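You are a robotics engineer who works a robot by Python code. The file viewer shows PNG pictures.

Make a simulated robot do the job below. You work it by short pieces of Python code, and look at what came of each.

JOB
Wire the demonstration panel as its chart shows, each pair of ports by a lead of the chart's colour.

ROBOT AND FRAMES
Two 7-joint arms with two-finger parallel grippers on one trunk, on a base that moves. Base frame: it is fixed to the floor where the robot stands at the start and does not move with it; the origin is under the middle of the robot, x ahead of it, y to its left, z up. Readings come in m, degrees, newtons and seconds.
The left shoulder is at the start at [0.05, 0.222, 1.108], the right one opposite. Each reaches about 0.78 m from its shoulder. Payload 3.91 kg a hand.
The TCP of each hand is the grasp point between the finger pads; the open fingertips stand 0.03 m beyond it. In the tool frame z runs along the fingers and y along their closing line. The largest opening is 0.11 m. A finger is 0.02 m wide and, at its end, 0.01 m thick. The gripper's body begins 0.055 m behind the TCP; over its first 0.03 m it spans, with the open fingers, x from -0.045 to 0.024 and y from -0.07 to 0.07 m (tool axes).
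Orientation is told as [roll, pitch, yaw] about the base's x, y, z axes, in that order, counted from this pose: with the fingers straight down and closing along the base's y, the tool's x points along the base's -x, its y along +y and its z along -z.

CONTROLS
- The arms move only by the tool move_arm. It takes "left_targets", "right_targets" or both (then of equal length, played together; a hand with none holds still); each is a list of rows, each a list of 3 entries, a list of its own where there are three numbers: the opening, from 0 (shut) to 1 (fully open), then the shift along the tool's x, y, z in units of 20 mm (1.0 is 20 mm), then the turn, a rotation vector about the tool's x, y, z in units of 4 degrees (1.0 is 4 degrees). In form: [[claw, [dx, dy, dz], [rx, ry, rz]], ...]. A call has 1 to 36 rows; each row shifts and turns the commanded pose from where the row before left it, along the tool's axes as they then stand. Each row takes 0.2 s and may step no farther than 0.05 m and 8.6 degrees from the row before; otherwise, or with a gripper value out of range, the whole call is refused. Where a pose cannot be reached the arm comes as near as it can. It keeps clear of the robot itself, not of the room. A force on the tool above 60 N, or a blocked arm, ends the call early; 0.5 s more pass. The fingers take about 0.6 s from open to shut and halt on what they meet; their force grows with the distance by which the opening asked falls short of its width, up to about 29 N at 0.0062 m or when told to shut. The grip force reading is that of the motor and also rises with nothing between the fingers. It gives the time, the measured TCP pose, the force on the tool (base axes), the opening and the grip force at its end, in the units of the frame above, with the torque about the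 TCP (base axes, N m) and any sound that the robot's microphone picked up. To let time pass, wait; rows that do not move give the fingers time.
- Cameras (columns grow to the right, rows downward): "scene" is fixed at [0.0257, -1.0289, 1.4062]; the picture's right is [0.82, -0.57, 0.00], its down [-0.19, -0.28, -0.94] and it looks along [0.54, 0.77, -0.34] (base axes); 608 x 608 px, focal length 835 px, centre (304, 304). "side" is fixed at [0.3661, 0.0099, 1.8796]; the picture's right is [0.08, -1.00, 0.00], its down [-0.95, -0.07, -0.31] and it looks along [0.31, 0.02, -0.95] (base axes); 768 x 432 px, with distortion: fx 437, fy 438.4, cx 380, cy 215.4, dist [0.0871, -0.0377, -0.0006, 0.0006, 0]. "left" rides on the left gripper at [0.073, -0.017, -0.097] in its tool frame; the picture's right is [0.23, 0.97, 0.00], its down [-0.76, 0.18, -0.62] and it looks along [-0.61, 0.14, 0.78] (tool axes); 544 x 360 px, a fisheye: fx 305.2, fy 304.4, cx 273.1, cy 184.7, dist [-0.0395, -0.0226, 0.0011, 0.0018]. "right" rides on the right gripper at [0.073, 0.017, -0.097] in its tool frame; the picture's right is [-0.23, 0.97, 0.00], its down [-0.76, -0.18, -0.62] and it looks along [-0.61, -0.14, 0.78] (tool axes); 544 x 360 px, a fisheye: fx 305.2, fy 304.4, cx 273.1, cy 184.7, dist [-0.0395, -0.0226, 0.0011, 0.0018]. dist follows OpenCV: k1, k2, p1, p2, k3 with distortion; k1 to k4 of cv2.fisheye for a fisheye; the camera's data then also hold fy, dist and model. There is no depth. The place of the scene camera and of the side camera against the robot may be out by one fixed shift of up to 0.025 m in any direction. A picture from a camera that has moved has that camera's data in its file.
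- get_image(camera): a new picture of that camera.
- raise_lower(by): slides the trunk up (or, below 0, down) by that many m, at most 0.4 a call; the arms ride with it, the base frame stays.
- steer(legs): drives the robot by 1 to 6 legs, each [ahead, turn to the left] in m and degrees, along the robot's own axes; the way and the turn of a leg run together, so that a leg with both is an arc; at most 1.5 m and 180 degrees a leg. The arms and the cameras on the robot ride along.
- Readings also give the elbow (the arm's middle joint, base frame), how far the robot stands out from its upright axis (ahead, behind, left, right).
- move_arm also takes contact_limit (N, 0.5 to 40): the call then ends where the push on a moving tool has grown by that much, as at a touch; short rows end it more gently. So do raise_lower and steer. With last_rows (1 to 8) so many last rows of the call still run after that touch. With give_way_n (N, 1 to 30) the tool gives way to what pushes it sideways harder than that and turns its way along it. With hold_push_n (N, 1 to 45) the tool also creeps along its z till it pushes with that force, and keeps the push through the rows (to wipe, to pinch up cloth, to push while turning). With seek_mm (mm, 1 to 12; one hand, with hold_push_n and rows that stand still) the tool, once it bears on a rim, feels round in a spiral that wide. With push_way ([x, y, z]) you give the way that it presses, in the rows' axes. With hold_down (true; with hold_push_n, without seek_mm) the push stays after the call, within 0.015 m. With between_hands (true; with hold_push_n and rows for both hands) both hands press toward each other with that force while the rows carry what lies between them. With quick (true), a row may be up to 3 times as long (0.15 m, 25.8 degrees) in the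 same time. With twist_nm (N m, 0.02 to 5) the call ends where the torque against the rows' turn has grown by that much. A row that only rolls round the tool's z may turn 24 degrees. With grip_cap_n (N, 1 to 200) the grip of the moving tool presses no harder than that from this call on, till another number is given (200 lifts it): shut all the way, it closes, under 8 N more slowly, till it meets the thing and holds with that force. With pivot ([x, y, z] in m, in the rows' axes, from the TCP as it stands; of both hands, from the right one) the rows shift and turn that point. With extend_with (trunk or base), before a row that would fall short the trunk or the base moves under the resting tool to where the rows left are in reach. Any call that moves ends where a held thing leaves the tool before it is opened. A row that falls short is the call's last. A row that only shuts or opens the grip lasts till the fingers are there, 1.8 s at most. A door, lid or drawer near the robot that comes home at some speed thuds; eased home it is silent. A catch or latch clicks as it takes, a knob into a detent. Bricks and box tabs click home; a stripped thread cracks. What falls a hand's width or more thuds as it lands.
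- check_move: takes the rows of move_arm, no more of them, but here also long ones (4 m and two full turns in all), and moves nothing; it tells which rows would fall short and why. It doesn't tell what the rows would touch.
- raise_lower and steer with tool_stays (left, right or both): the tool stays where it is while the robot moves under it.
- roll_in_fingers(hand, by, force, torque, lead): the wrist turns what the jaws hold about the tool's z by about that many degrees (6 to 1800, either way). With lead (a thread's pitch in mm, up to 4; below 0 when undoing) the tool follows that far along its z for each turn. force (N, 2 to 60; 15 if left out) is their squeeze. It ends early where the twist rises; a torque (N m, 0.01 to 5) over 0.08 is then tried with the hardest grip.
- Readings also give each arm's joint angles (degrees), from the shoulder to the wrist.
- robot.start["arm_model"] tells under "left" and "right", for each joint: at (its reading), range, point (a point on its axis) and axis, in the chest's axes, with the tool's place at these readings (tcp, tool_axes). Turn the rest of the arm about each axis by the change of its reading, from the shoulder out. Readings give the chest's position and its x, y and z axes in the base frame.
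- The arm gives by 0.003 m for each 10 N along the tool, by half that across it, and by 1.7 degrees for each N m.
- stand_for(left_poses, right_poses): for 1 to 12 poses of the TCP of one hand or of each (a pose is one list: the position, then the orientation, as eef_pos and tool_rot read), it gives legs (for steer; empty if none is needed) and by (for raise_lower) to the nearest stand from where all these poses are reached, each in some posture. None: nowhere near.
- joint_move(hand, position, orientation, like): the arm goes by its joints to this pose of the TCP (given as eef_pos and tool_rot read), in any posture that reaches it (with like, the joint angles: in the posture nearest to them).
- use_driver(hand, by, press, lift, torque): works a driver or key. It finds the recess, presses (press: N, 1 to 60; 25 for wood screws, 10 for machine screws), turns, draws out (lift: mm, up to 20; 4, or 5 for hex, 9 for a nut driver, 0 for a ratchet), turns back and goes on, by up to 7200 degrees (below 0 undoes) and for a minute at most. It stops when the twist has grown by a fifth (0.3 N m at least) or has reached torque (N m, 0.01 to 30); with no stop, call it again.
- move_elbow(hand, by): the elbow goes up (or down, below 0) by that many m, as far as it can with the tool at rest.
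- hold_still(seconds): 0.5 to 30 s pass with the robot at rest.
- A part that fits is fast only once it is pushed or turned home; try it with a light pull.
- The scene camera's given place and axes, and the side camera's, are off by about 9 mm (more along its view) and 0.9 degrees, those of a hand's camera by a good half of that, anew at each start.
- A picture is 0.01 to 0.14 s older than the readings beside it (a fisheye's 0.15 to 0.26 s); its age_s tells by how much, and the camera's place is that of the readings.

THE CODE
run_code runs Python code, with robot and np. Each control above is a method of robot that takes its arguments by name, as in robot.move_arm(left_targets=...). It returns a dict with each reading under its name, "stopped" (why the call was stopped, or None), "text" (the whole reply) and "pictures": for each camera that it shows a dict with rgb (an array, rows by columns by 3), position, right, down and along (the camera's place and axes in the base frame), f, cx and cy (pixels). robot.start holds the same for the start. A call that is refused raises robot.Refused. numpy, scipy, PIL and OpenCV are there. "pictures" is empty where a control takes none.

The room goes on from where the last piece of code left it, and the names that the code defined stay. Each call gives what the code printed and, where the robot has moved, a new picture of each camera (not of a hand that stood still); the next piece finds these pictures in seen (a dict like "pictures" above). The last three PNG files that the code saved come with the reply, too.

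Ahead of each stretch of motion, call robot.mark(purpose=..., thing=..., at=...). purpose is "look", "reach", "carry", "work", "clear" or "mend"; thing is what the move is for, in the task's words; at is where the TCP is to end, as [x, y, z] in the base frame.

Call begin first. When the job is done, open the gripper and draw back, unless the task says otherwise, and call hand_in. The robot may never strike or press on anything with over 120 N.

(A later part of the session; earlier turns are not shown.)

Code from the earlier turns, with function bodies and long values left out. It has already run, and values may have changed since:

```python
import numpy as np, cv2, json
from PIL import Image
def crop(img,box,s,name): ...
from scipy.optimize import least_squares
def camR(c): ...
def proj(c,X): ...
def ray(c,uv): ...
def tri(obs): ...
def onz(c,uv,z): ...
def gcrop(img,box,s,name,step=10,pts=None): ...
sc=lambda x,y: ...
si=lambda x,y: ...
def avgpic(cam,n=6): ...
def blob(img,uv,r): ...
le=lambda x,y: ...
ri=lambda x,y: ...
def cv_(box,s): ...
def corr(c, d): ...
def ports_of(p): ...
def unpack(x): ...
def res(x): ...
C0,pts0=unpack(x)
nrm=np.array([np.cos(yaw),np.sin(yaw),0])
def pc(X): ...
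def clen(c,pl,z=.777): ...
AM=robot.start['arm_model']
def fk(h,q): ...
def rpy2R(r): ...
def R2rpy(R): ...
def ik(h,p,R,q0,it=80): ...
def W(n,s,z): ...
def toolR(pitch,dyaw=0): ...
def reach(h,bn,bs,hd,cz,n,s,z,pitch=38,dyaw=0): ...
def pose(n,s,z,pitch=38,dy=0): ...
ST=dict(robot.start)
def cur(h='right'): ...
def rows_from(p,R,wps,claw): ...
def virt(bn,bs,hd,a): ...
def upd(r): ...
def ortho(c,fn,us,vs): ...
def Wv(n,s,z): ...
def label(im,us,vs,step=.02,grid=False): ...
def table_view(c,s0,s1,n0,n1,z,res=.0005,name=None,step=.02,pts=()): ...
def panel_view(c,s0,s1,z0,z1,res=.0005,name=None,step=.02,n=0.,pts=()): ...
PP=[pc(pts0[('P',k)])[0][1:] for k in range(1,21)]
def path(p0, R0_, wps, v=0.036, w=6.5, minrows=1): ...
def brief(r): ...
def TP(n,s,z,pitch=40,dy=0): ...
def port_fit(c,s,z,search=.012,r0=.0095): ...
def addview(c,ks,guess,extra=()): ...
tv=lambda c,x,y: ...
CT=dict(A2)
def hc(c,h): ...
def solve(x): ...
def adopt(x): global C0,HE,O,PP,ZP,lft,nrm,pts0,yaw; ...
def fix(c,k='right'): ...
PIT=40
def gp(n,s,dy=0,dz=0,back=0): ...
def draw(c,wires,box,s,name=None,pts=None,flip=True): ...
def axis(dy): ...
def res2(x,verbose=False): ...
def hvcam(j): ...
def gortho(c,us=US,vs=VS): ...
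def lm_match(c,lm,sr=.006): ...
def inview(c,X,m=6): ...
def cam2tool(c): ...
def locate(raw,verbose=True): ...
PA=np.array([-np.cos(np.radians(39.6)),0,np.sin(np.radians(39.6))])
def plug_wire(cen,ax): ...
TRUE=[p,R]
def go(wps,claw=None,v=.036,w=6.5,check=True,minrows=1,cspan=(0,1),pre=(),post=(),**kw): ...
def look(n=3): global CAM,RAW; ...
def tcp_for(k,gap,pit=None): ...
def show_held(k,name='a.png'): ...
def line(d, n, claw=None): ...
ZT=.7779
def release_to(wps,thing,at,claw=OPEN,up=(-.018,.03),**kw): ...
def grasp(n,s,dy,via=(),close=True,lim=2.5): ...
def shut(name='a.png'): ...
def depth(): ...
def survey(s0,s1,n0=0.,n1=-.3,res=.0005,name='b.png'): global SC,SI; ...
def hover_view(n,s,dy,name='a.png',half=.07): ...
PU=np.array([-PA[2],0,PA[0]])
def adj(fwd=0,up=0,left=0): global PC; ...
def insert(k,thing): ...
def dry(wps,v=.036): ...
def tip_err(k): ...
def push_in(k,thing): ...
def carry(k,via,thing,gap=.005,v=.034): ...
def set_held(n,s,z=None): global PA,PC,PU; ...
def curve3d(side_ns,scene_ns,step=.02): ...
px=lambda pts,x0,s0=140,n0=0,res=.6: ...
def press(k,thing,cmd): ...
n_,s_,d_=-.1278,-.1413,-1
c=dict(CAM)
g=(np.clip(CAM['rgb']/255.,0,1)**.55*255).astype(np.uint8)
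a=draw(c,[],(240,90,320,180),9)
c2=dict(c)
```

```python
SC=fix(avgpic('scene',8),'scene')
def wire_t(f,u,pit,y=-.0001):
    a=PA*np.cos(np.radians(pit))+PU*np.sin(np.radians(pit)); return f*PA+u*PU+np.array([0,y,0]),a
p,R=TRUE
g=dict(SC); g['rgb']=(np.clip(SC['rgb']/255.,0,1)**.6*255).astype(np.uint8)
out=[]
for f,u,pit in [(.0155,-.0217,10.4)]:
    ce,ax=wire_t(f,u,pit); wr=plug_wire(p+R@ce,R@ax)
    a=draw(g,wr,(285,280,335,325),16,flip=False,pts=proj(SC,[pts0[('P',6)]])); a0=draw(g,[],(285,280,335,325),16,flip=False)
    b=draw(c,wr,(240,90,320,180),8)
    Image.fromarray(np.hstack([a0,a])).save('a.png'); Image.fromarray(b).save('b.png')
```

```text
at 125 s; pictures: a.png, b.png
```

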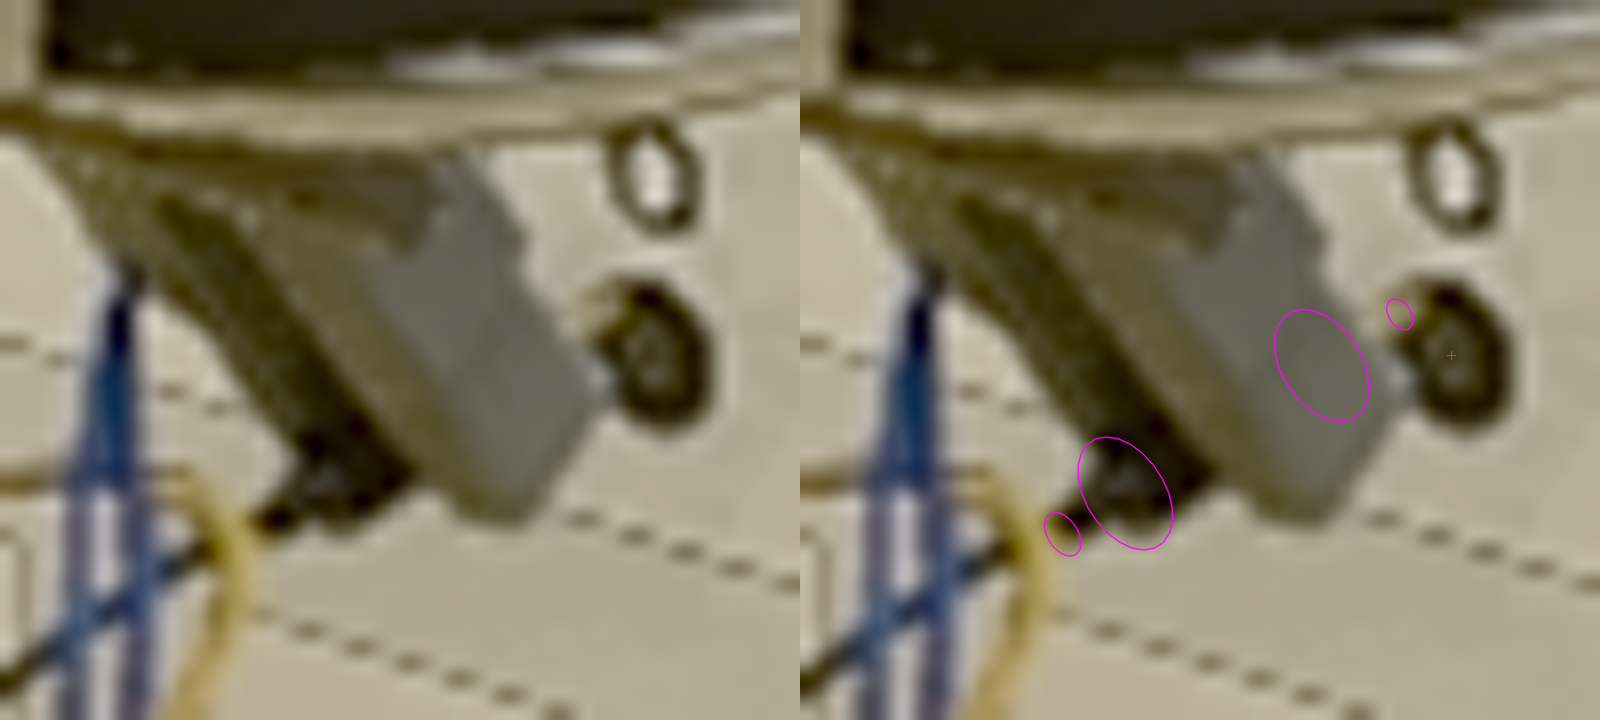

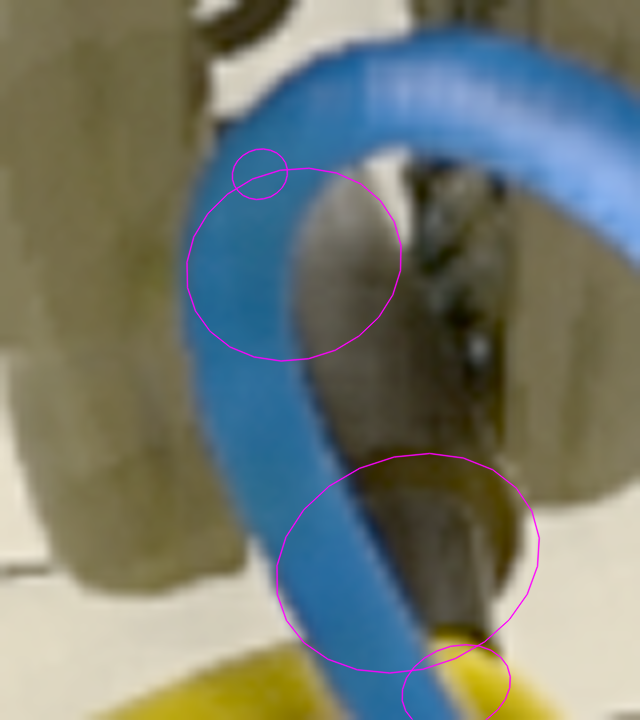

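```python
ctool=hc(CT,HE)
def ext(cam,wr,box,s,flip=True):
    uv=(proj(cam,wr)-box[:2]+.5)*s
    if flip: uv=np.array([(box[2]-box[0])*s,(box[3]-box[1])*s])-uv
    return uv[:,0].min(),uv[:,0].max(),uv[:,1].min(),uv[:,1].max()
def rings_t(ce,ax):
    u=np.array([0,1.,0]); v=np.cross(ax,u); t=np.radians(np.arange(0,361,5)); ring=lambda a,r:ce+a*ax+r*(np.outer(np.cos(t),u)+np.outer(np.sin(t),v))
    return [ring(.016,.0064),ring(-.016,.0064),ring(-.026,.0023),ring(.029,.0017)]
B6=(190,60,370,220); B8=(240,90,320,180); BS=(285,280,335,325)
def rs(x):
    ce,ax=wire_t(x[0]*1e-3,x[1]*1e-3,x[2],x[3]*1e-3); rg=rings_t(ce,ax)
    r=[(ext(ctool,rg[1],B8,8)[2]-452)/5,(ext(ctool,rg[1],B8,8)[1]-522)/5,(ext(ctool,rg[2],B8,8)[2]-630)/10,(ext(ctool,rg[0],B8,8)[1]-402)/6,
       (ext(ctool,rg[0],B6,6)[2]-361)/3,(ext(ctool,rg[3],B6,6)[2]-340)/6]
    w=[p+q@R.T for q in rg]; tp=(proj(SC,p+R@(ce+.029*ax))[0]-BS[:2]+.5)*16
    r+=[(tp[0]-620)/10,(tp[1]-300)/10,(ext(SC,w[1],BS,16,False)[3]-538)/8,(ext(SC,w[1],BS,16,False)[0]-292)/8,(x[3]-.1)/.3]
    return np.array(r)
f=least_squares(rs,[18,-22,12,0]); print(f.x,f.fun.round(1),np.sqrt(np.diag(np.linalg.inv(f.jac.T@f.jac))))
ce,ax=wire_t(f.x[0]*1e-3,f.x[1]*1e-3,f.x[2],-.0001); print(pc(p+R@(ce+.03*ax))[0]-[0,*PP[5]])
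```

```text
[ 18.1392 -21.9941  11.534   -0.0374] [-0.7  0.7  0.9 -1.8 -0.3  0.5 -0.6  0.5  1.1  0.3 -0.5] [0.8186 0.329  0.5651 0.1794]
[-0.0061 -0.0005  0.0079]
at 125 s; pictures: none, as the robot has not moved
```

```python
PC=ce.copy(); PA=ax.copy(); PU=np.array([-PA[2],0,PA[0]])
robot.mark(purpose='carry',thing='black lead to port 6',at=list(map(float,tcp_for(6,-.014)[0])))
r=go([tcp_for(6,.005)],v=.006,w=3.5); look(); show_held(6)
SC=fix(avgpic('scene',6),'scene'); g=dict(SC); g['rgb']=(np.clip(SC['rgb']/255.,0,1)**.6*255).astype(np.uint8); p,R=TRUE
Image.fromarray(np.hstack([draw(g,[],BS,16,flip=False),draw(g,plug_wire(p+R@PC,R@PA),BS,16,flip=False,pts=proj(SC,[pts0[('P',6)]]))])).save('b.png')
```

```text
t 126.9 nsz [ -48.6 -264.7  968.9] rpy [ -0.3 -28.7   0.1] F [-0.3  0.7 -0.1] open 0.0117 grip 29.1 stop None
   > right joints allow a turn about the tool's z of: [290.0, -50.0]
fix [3, 4, 5, 8, 9, 10, 11, 12, 13, 14, 15, 16, 18, 19, 20, 't3', 't4', 't5', 't8', 't9', 't10', 't11', 't13', 't14', 't15', 't18', 't20', 't26', 't29', 't30'] rms 0.12 TCP [ -49.8 -267.   966.5] rpy [  0.02 -28.76   0.17]
tip n -6.3, off s 0.0 z 0.8
at 127 s; pictures: scene, right, side, a.png, b.png
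```

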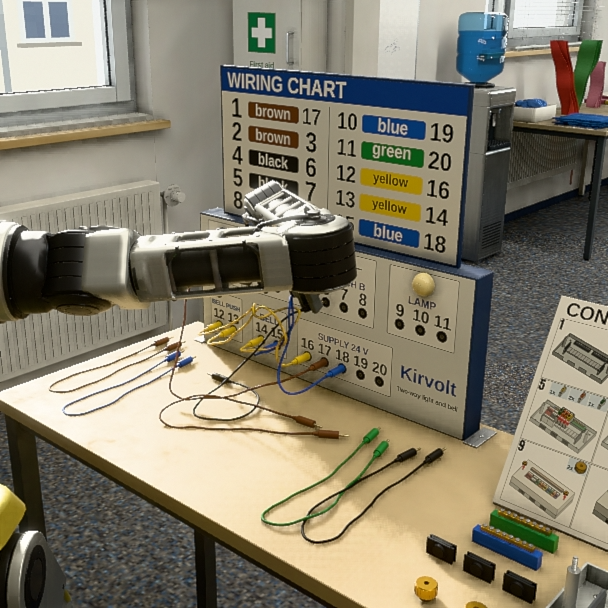

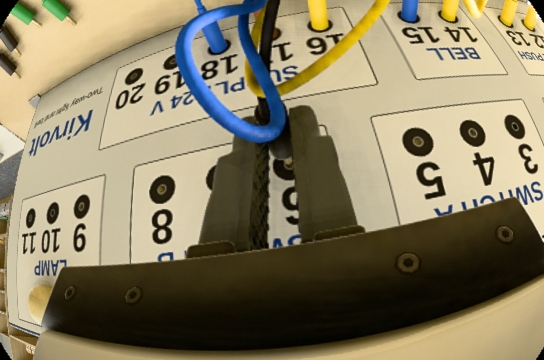

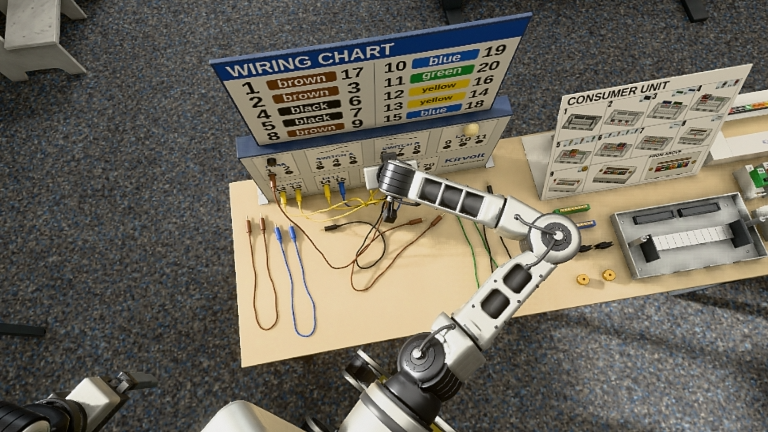

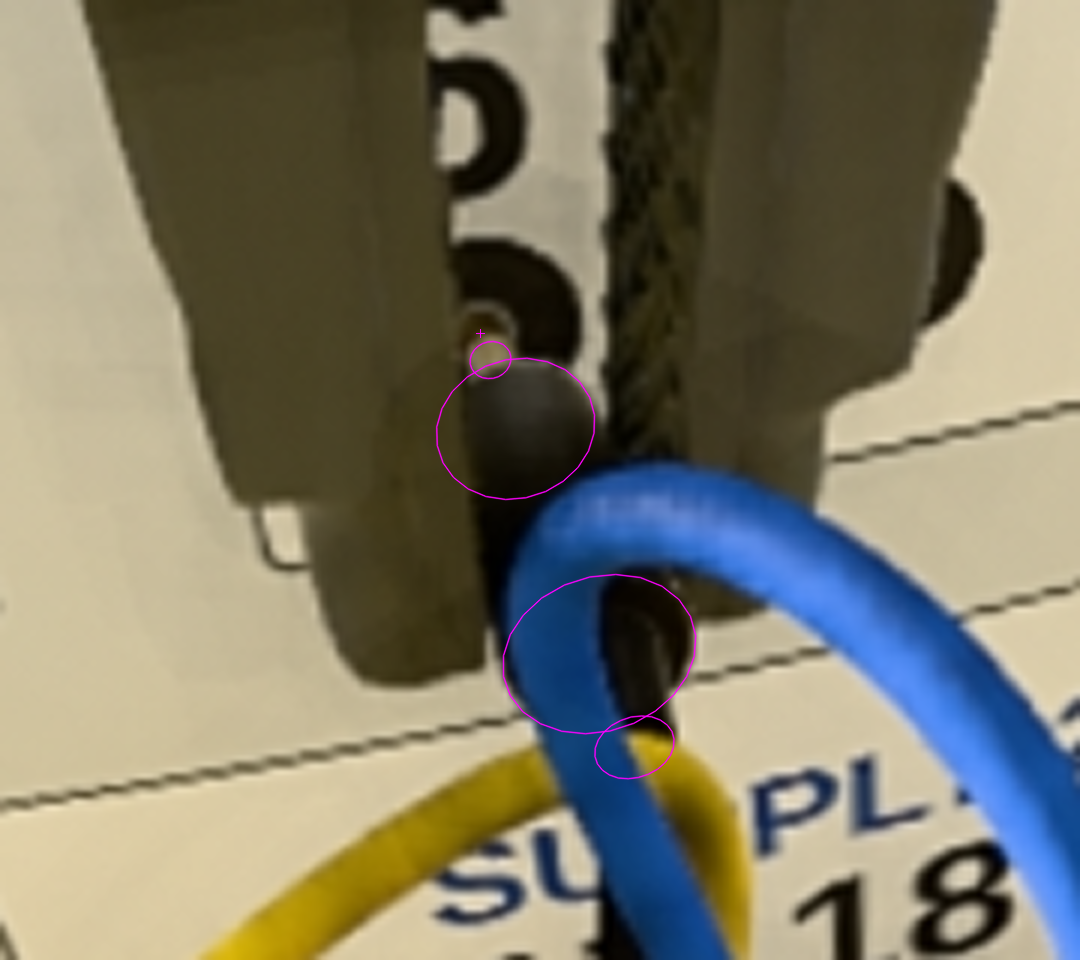

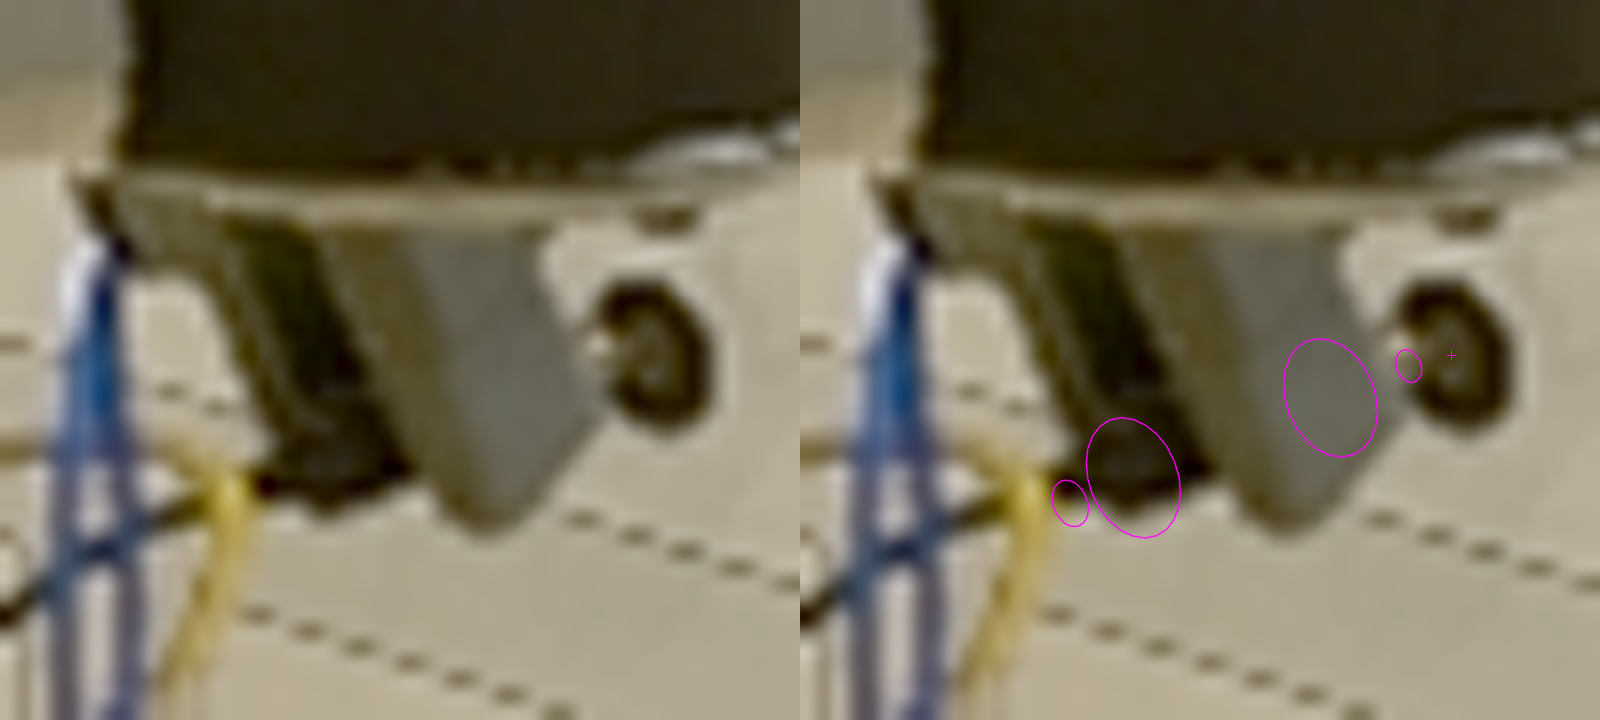

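```python
adj(-.8,.9)
ok=push_in(6,'black lead')
```

```text
t 128.3 nsz [ -34.5 -266.1  967. ] rpy [ -0.1 -28.7   0.5] F [-3.   2.4 -0.3] open 0.0117 grip 29.1 stop None
   > right joints allow a turn about the tool's z of: [290.0, -50.0]
fix [3, 4, 5, 7, 8, 9, 10, 11, 12, 13, 14, 17, 18, 19, 20, 't4', 't5', 't8', 't9', 't10', 't11', 't13', 't14', 't15', 't16', 't18', 't20', 't24', 't26', 't29', 't30'] rms 0.15 TCP [ -34.8 -267.   965.1] rpy [ -0.13 -28.53   0.35]
depth 7.9
t 129.8 nsz [ -26.9 -266.5  967.2] rpy [ -0.2 -29.    0.3] F [ 3.7  2.1 -1.6] open 0.0117 grip 29.0 stop None
   > right joints allow a turn about the tool's z of: [290.0, -50.0]
   > heard: snap
fix [3, 4, 5, 7, 8, 9, 10, 11, 13, 16, 17, 18, 19, 20, 't4', 't5', 't8', 't9', 't10', 't11', 't13', 't15', 't16', 't18', 't20', 't24', 't26', 't29', 't30'] rms 0.12 TCP [ -27.3 -267.   965.1] rpy [ -0.11 -28.48   0.34]
tip n 15.3, off s 0.1 z 0.0
SEATED pull 3.7 N
at 130 s; pictures: scene, right, side, a.png
```

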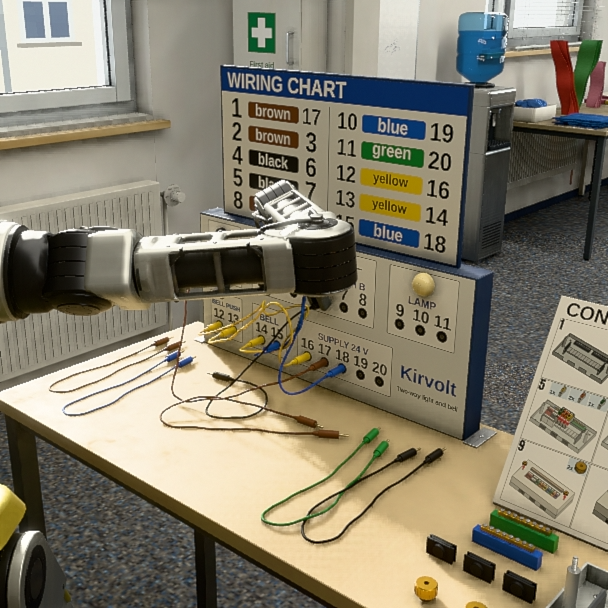

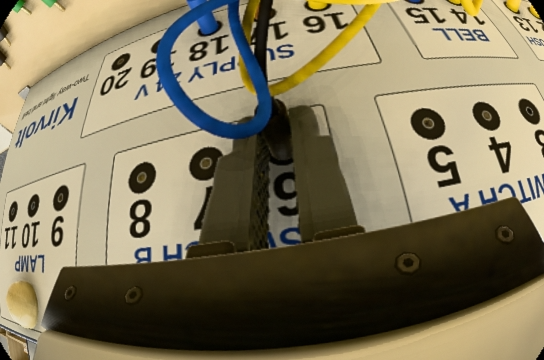

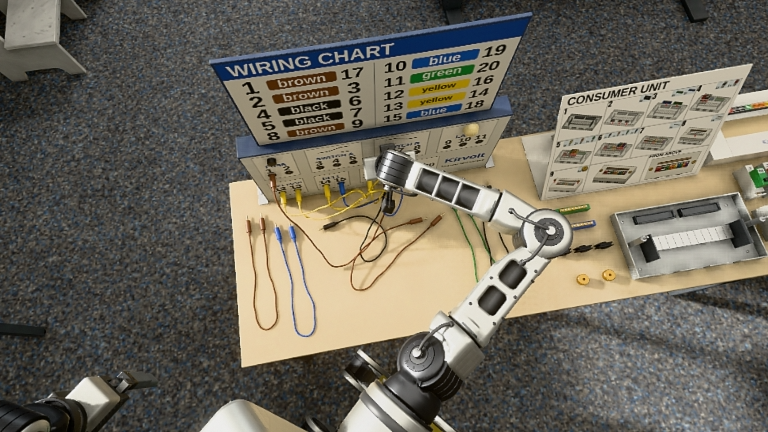

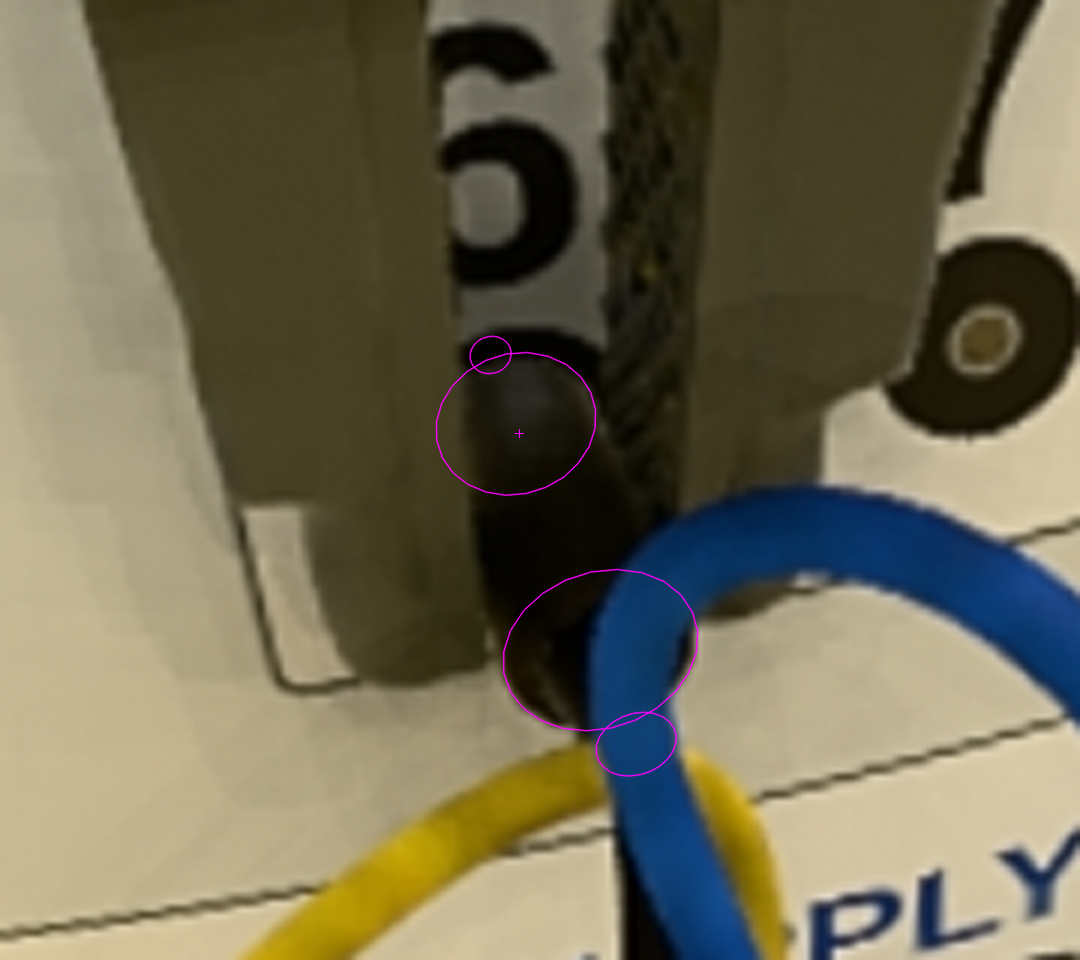

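```python
survey(.12,-.44,0.04,-.36,res=.0005)
_=gcrop(SC['rgb'],(150,280,370,450),7,'c.png')
```

```text
at 130 s; pictures: b.png, c.png
```

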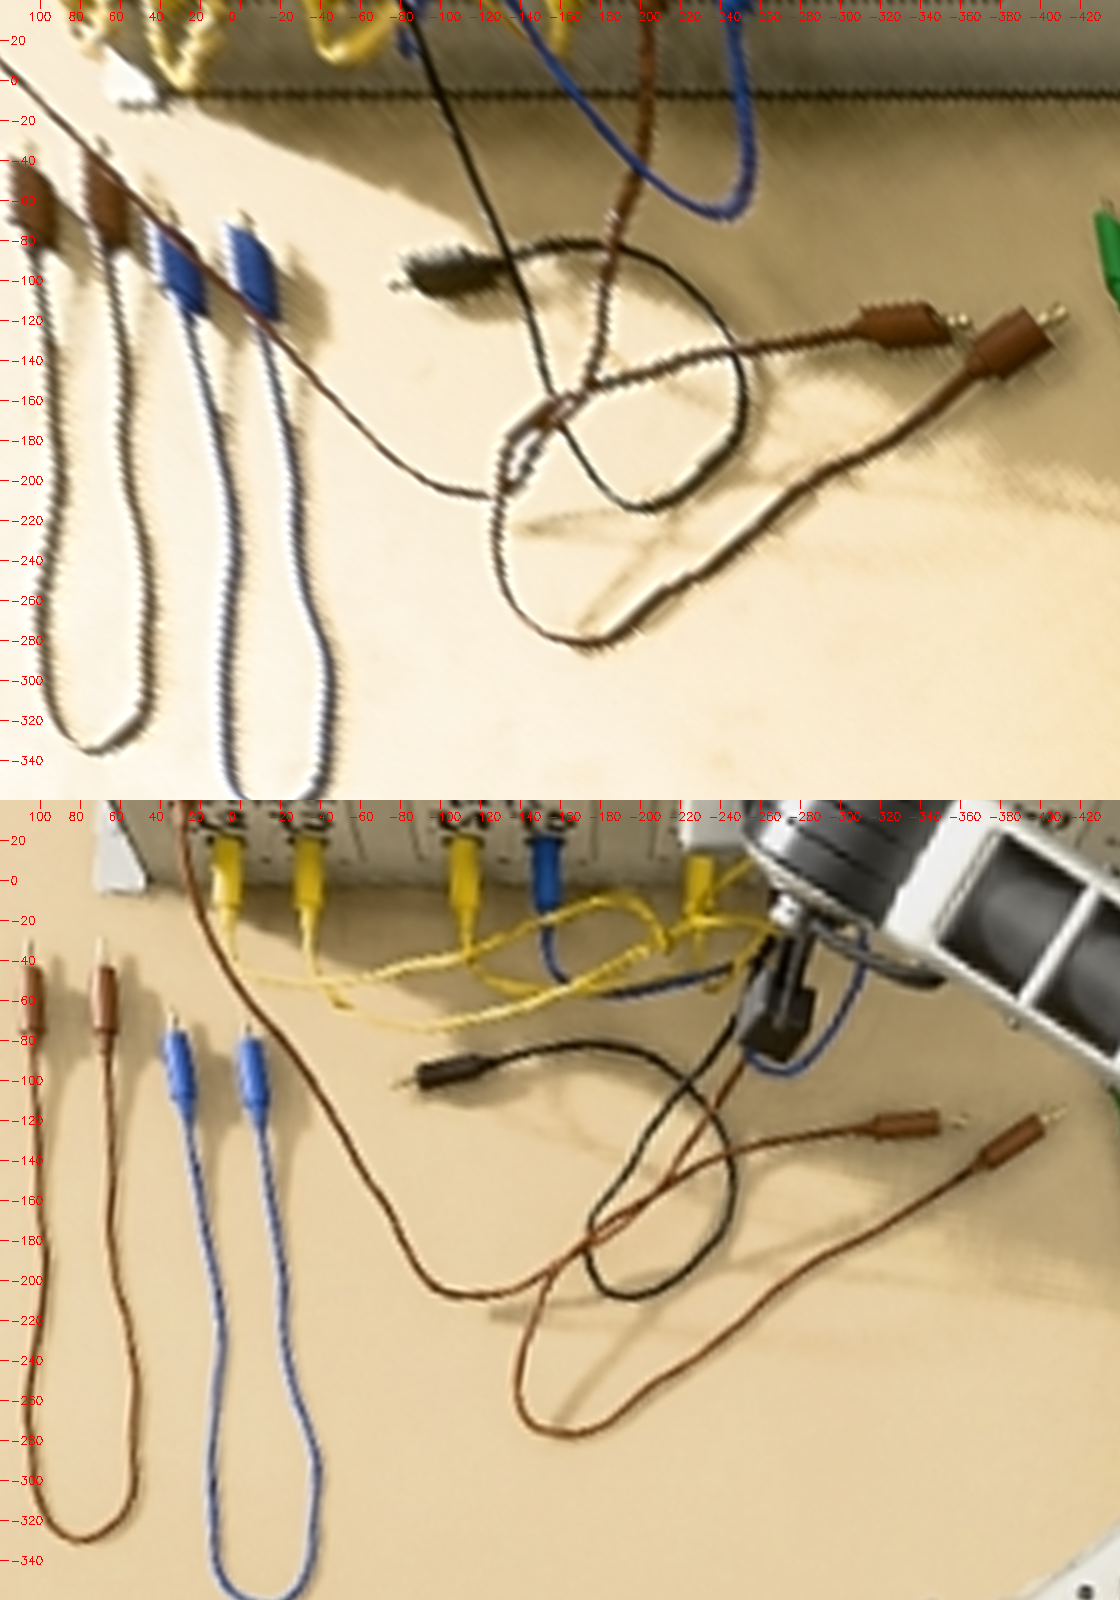

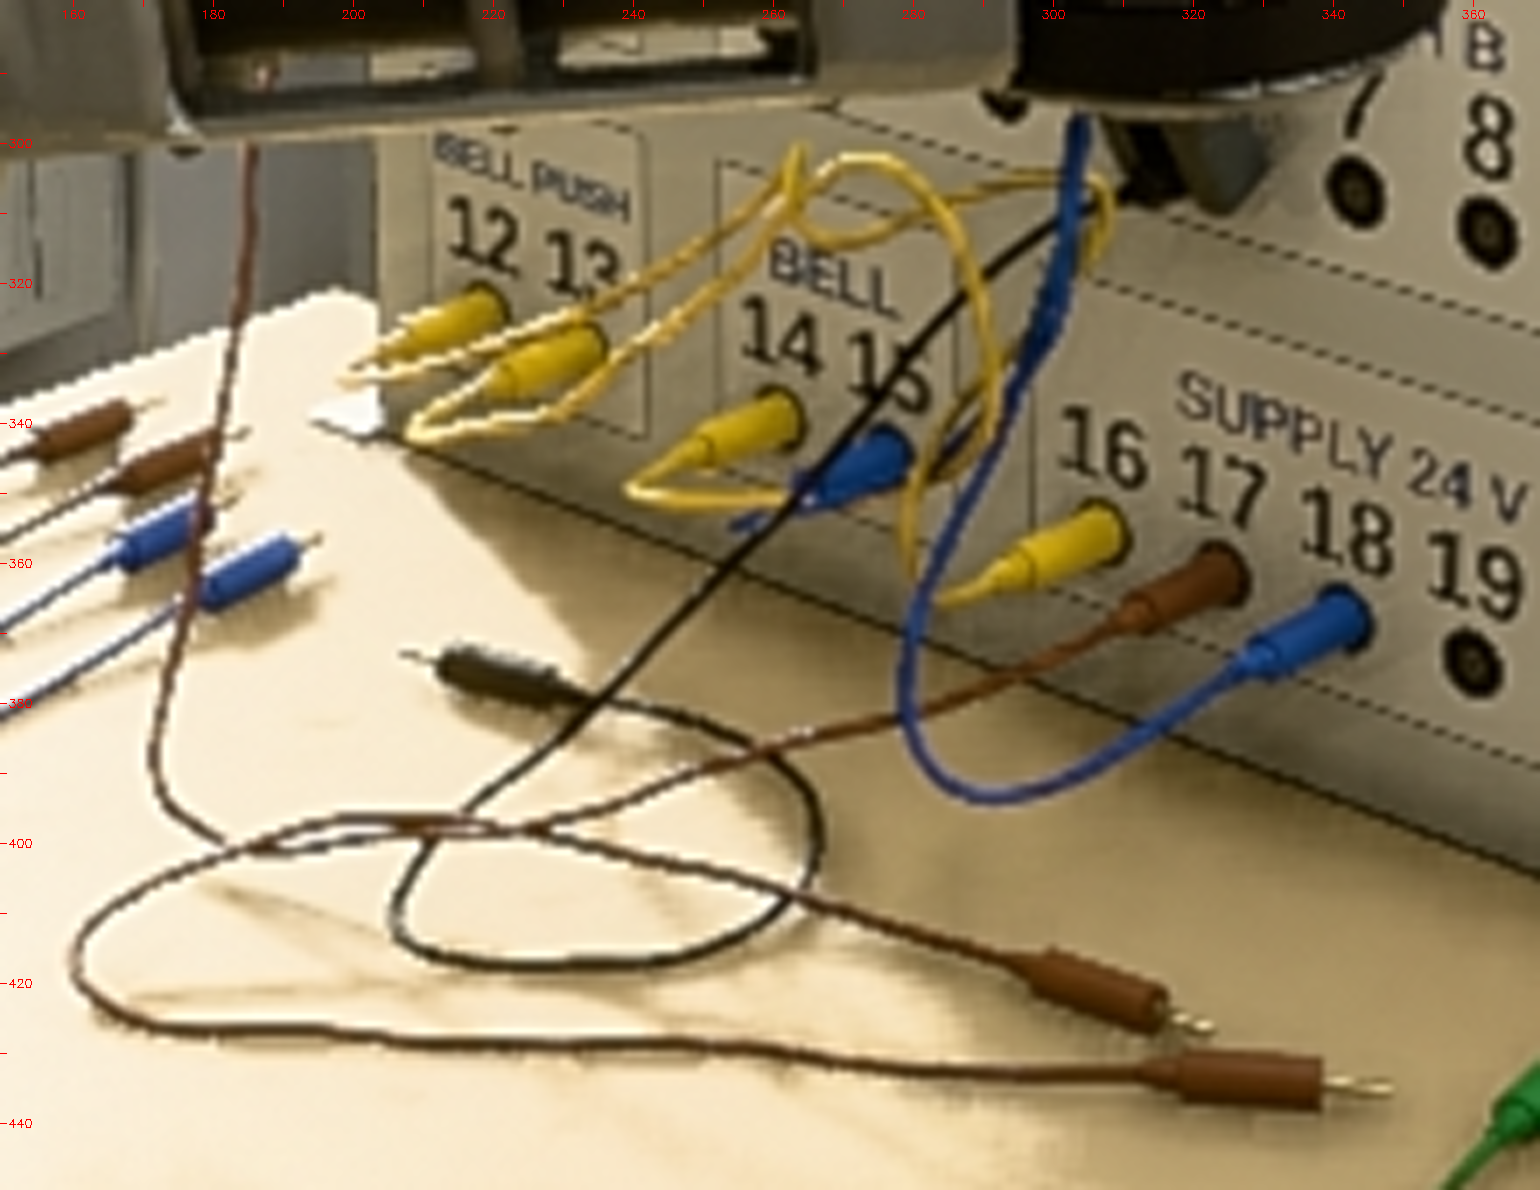

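```python
def gp(n,s,dy=0,dz=0,back=0,pit=None):
    pit=PIT if pit is None else pit; t=np.radians(pit); a=np.radians(dy)
    fw=.03*np.sin(t)-.0095*np.cos(t)+.006; up=.03*np.cos(t)+.0095*np.sin(t)
    return TP(n-(fw+back)*np.cos(a),s-(fw+back)*np.sin(a),ZT+up+dz,pit,dy)
def set_held(n,s):
    global PC,PA,PU
    p,R=TRUE; a=R[:,2].copy(); a[2]=0; a/=np.linalg.norm(a)
    PA=R.T@a; PA[1]=0; PA/=np.linalg.norm(PA); PU=np.array([-PA[2],0,PA[0]]); pit=np.degrees(np.arctan2(PA[2],-PA[0]))
    f=(W(n,s,ZP)-p)@a; up=-(.03*np.cos(np.radians(pit))+.0095*np.sin(np.radians(pit)))+.0052
    PC=f*PA+up*PU+np.array([0,-.0001,0]); print('held: fwd %.1f up %.1f pitch %.2f'%(f*1e3,up*1e3,pit))
n_,s_,d_=-.0965,-.104,85
wp=[TP(-.085,-.235,1.01,30,15),TP(-.16,-.15,.95,30,62),gp(n_-.052,s_,d_,dz=.035,pit=30)]
p,R=TRUE; print(dry([(p+[0,0,.04],R)]+wp+[gp(n_,s_,d_,pit=30)]))
r=release_to(wp,'black lead for 4-6, second plug',gp(n_,s_,d_,pit=30)[0],claw=.03/.11,up=(-.008,.04),v=.032)
print(ST['right_joint angles'],pc(np.array(ST['right_elbow'])))
look(); hover_view(n_,s_,101); _=gcrop(avgpic('scene',2)['rgb'],(150,260,390,450),6,'c.png')
```

```text
right hand would fall short: row 13, 14, 15, 16, 17, 18 (row 13: joint 7 at its end (1 is at the shoulder); short by 0.003 m and 1.0 degrees; another 
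right hand would fall short: row 14, 15, 16, 17 (row 14: joint 7 at its end (1 is at the shoulder); short by 0.013 m and 3.0 degrees; another posture of the arm reaches the last pose; with extend_with the robot looks for a place from which the rows are in reach)
Traceback (most recent call last):
  File "code64", line 15, in <module>
    r=release_to(wp,'black lead for 4-6, second plug',gp(n_,s_,d_,pit=30)[0],claw=.03/.11,up=(-.008,.04),v=.032)
  File "code23", line 10, in release_to
    return go([(q,R)]+wps,claw=claw,cspan=(.3,.9),**kw)
  File "code19", line 16, in go
    if 'every row' not in t: print(t); raise Exception('not in reach')
                                       ^^^^^^^^^^^^^^^^^^^^^^^^^^^^^^^
Exception: not in reach
at 131 s; pictures: scene, right, side
```

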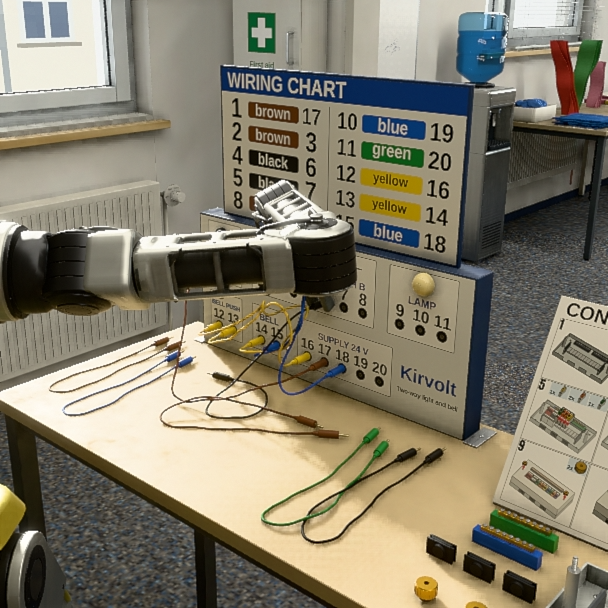

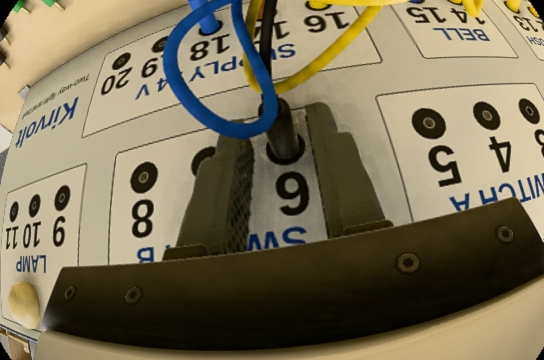

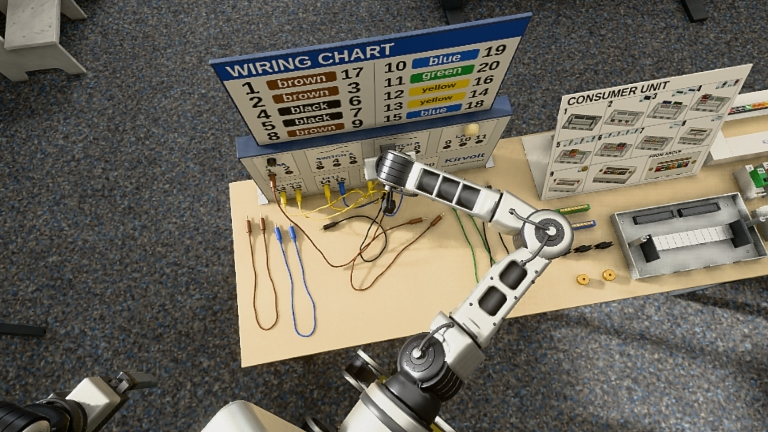

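```python
print(ST['right_joint angles'])
p,R=TRUE
for pit,dy in [(30,70),(30,78),(40,70),(40,78),(40,85),(45,85),(40,95)]:
    wp=[TP(-.085,-.235,1.01,(30+pit)/2,10),TP(-.16,-.15,.95,pit,dy*.6),gp(n_-.052,s_,dy,dz=.035,pit=pit)]
    print(pit,dy,dry([(p+[0,0,.04],R)]+wp+[gp(n_,s_,dy,pit=pit)],v=.032))
Rb=np.array(ST['chest axes']).T; cp=np.array(ST['chest position'])
rng=np.random.default_rng(0)
for pit,dy in [(30,85),(40,85)]:
    P_,R_=gp(n_,s_,dy,pit=pit); sol=[]
    for i in range(25):
        q0=np.array([rng.uniform(*a) for a in AM['right']['range']]); q,e,el=ik('right',Rb.T@(P_-cp),Rb.T@R_,q0)
        if e<1e-3: sol.append((round((Rb@el+cp)[2],3),np.round(q).astype(int).tolist()))
    for s in sorted(sol): print(pit,dy,s)
```

```text
[54.4, 99.5, -53.5, 113.2, -109.3, 73.7, -119.8]
30 70 every row is in reach
30 78 right hand would fall short: row 15 (row 15: joint 7 at its end (1 is at the shoulder); short by 0.018 m and 5.0 degrees; another posture of the arm r
40 70 every row is in reach
40 78 every row is in reach
40 85 every row is in reach
45 85 every row is in reach
40 95 every row is in reach
30 85 (np.float64(0.838), [12, 19, 25, 103, -138, 106, 126])
30 85 (np.float64(0.872), [5, 36, 14, 103, -121, 92, 138])
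30 85 (np.float64(0.918), [2, 50, 4, 103, 69, -79, -35])
30 85 (np.float64(0.984), [4, 66, -11, 103, 80, -63, -31])
30 85 (np.float64(0.985), [65, -19, 88, 103, 139, 107, 56])
30 85 (np.float64(1.086), [72, 82, -96, 103, 98, -40, -30])
30 85 (np.float64(1.121), [113, 78, -143, 103, -74, 32, 147])
30 85 (np.float64(1.122), [114, 77, -144, 103, -73, 32, 147])
30 85 (np.float64(1.133), [-60, 105, 28, 103, -70, 29, 145])
30 85 (np.float64(1.18), [107, -2, 136, 103, -78, -67, -147])
30 85 (np.float64(1.193), [-49, 121, 3, 103, 151, -16, -64])
30 85 (np.float64(1.21), [114, 6, 144, 103, -85, -56, -149])
30 85 (np.float64(1.21), [114, 6, 144, 103, -85, -56, -149])
30 85 (np.float64(1.21), [114, 7, 144, 103, -85, -56, -149])
30 85 (np.float64(1.221), [-49, 132, -6, 103, -157, -15, -109])
30 85 (np.float64(1.233), [-50, 139, -10, 103, -133, -19, -129])
40 85 (np.float64(0.828), [16, 8, 40, 103, -142, 110, 112])
40 85 (np.float64(0.904), [-5, 47, 12, 103, -105, 73, 136])
40 85 (np.float64(0.995), [68, -15, 97, 103, 143, 111, 49])
40 85 (np.float64(1.053), [81, -12, 110, 103, 130, 102, 39])
40 85 (np.float64(1.087), [65, 85, -93, 103, -66, 29, 132])
40 85 (np.float64(1.091), [76, 85, -105, 103, -65, 29, 131])
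40 85 (np.float64(1.108), [109, 83, -141, 103, 122, -25, -53])
40 85 (np.float64(1.109), [111, 83, -144, 103, -57, 25, 126])
40 85 (np.float64(1.119), [-61, 99, 26, 103, -52, 23, 123])
40 85 (np.float64(1.121), [-59, 100, 24, 103, -50, 22, 122])
40 85 (np.float64(1.124), [-58, 100, 22, 103, -49, 22, 121])
40 85 (np.float64(1.147), [-51, 106, 10, 103, -31, 18, 106])
40 85 (np.float64(1.156), [-49, 109, 7, 103, 159, -16, -82])
40 85 (np.float64(1.185), [-48, 118, -2, 103, -160, -16, -117])
40 85 (np.float64(1.185), [-48, 118, -2, 103, -160, -16, -117])
40 85 (np.float64(1.187), [-48, 119, -2, 103, -158, -17, -119])
40 85 (np.float64(1.224), [-54, 141, -17, 103, 73, 34, 26])
at 131 s; pictures: scene, side
```

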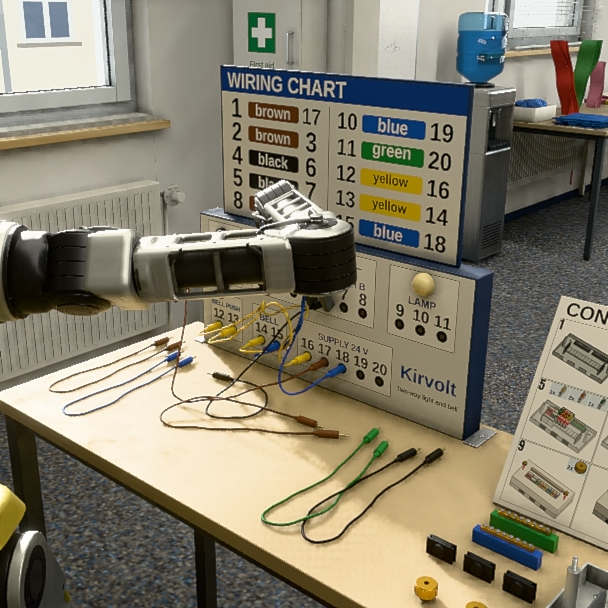

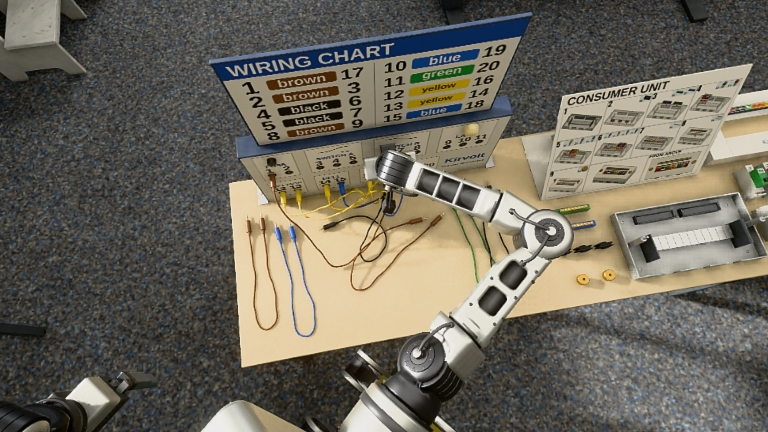

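```python
d_=83
robot.mark(purpose='reach',thing='black lead for 4-6, second plug',at=list(map(float,gp(n_,s_,d_)[0])))
p,R=TRUE
r=go([(p+[0,0,.04]-nrm*.008,R),TP(-.085,-.235,1.01,35,10),TP(-.16,-.15,.95,40,51),gp(n_-.052,s_,d_,dz=.035)],claw=.03/.11,v=.032,cspan=(.3,.9))
print(ST['right_joint angles'],pc(np.array(ST['right_elbow'])))
look(); hover_view(n_,s_,101); _=gcrop(avgpic('scene',2)['rgb'],(150,260,390,450),6,'c.png')
```

```text
t 136.7 nsz [-154.2 -120.1  843.8] rpy [ -0.4 -40.1  83.2] F [-0.4 -0.4  0.2] open 0.0296 grip 0.1 stop None
   > right joints allow a turn about the tool's z of: [340.0, -60.0]
[-31.3, 122.2, -16.4, 119.6, -130.0, -9.1, -143.4] [[-0.2323 -0.3888  1.2299]]
fix [13, 't13', 't14'] rms 0.19 TCP [-152.2 -122.8  841. ] rpy [  0.03 -39.95  83.01]
at 137 s; pictures: scene, right, side, a.png, c.png
```

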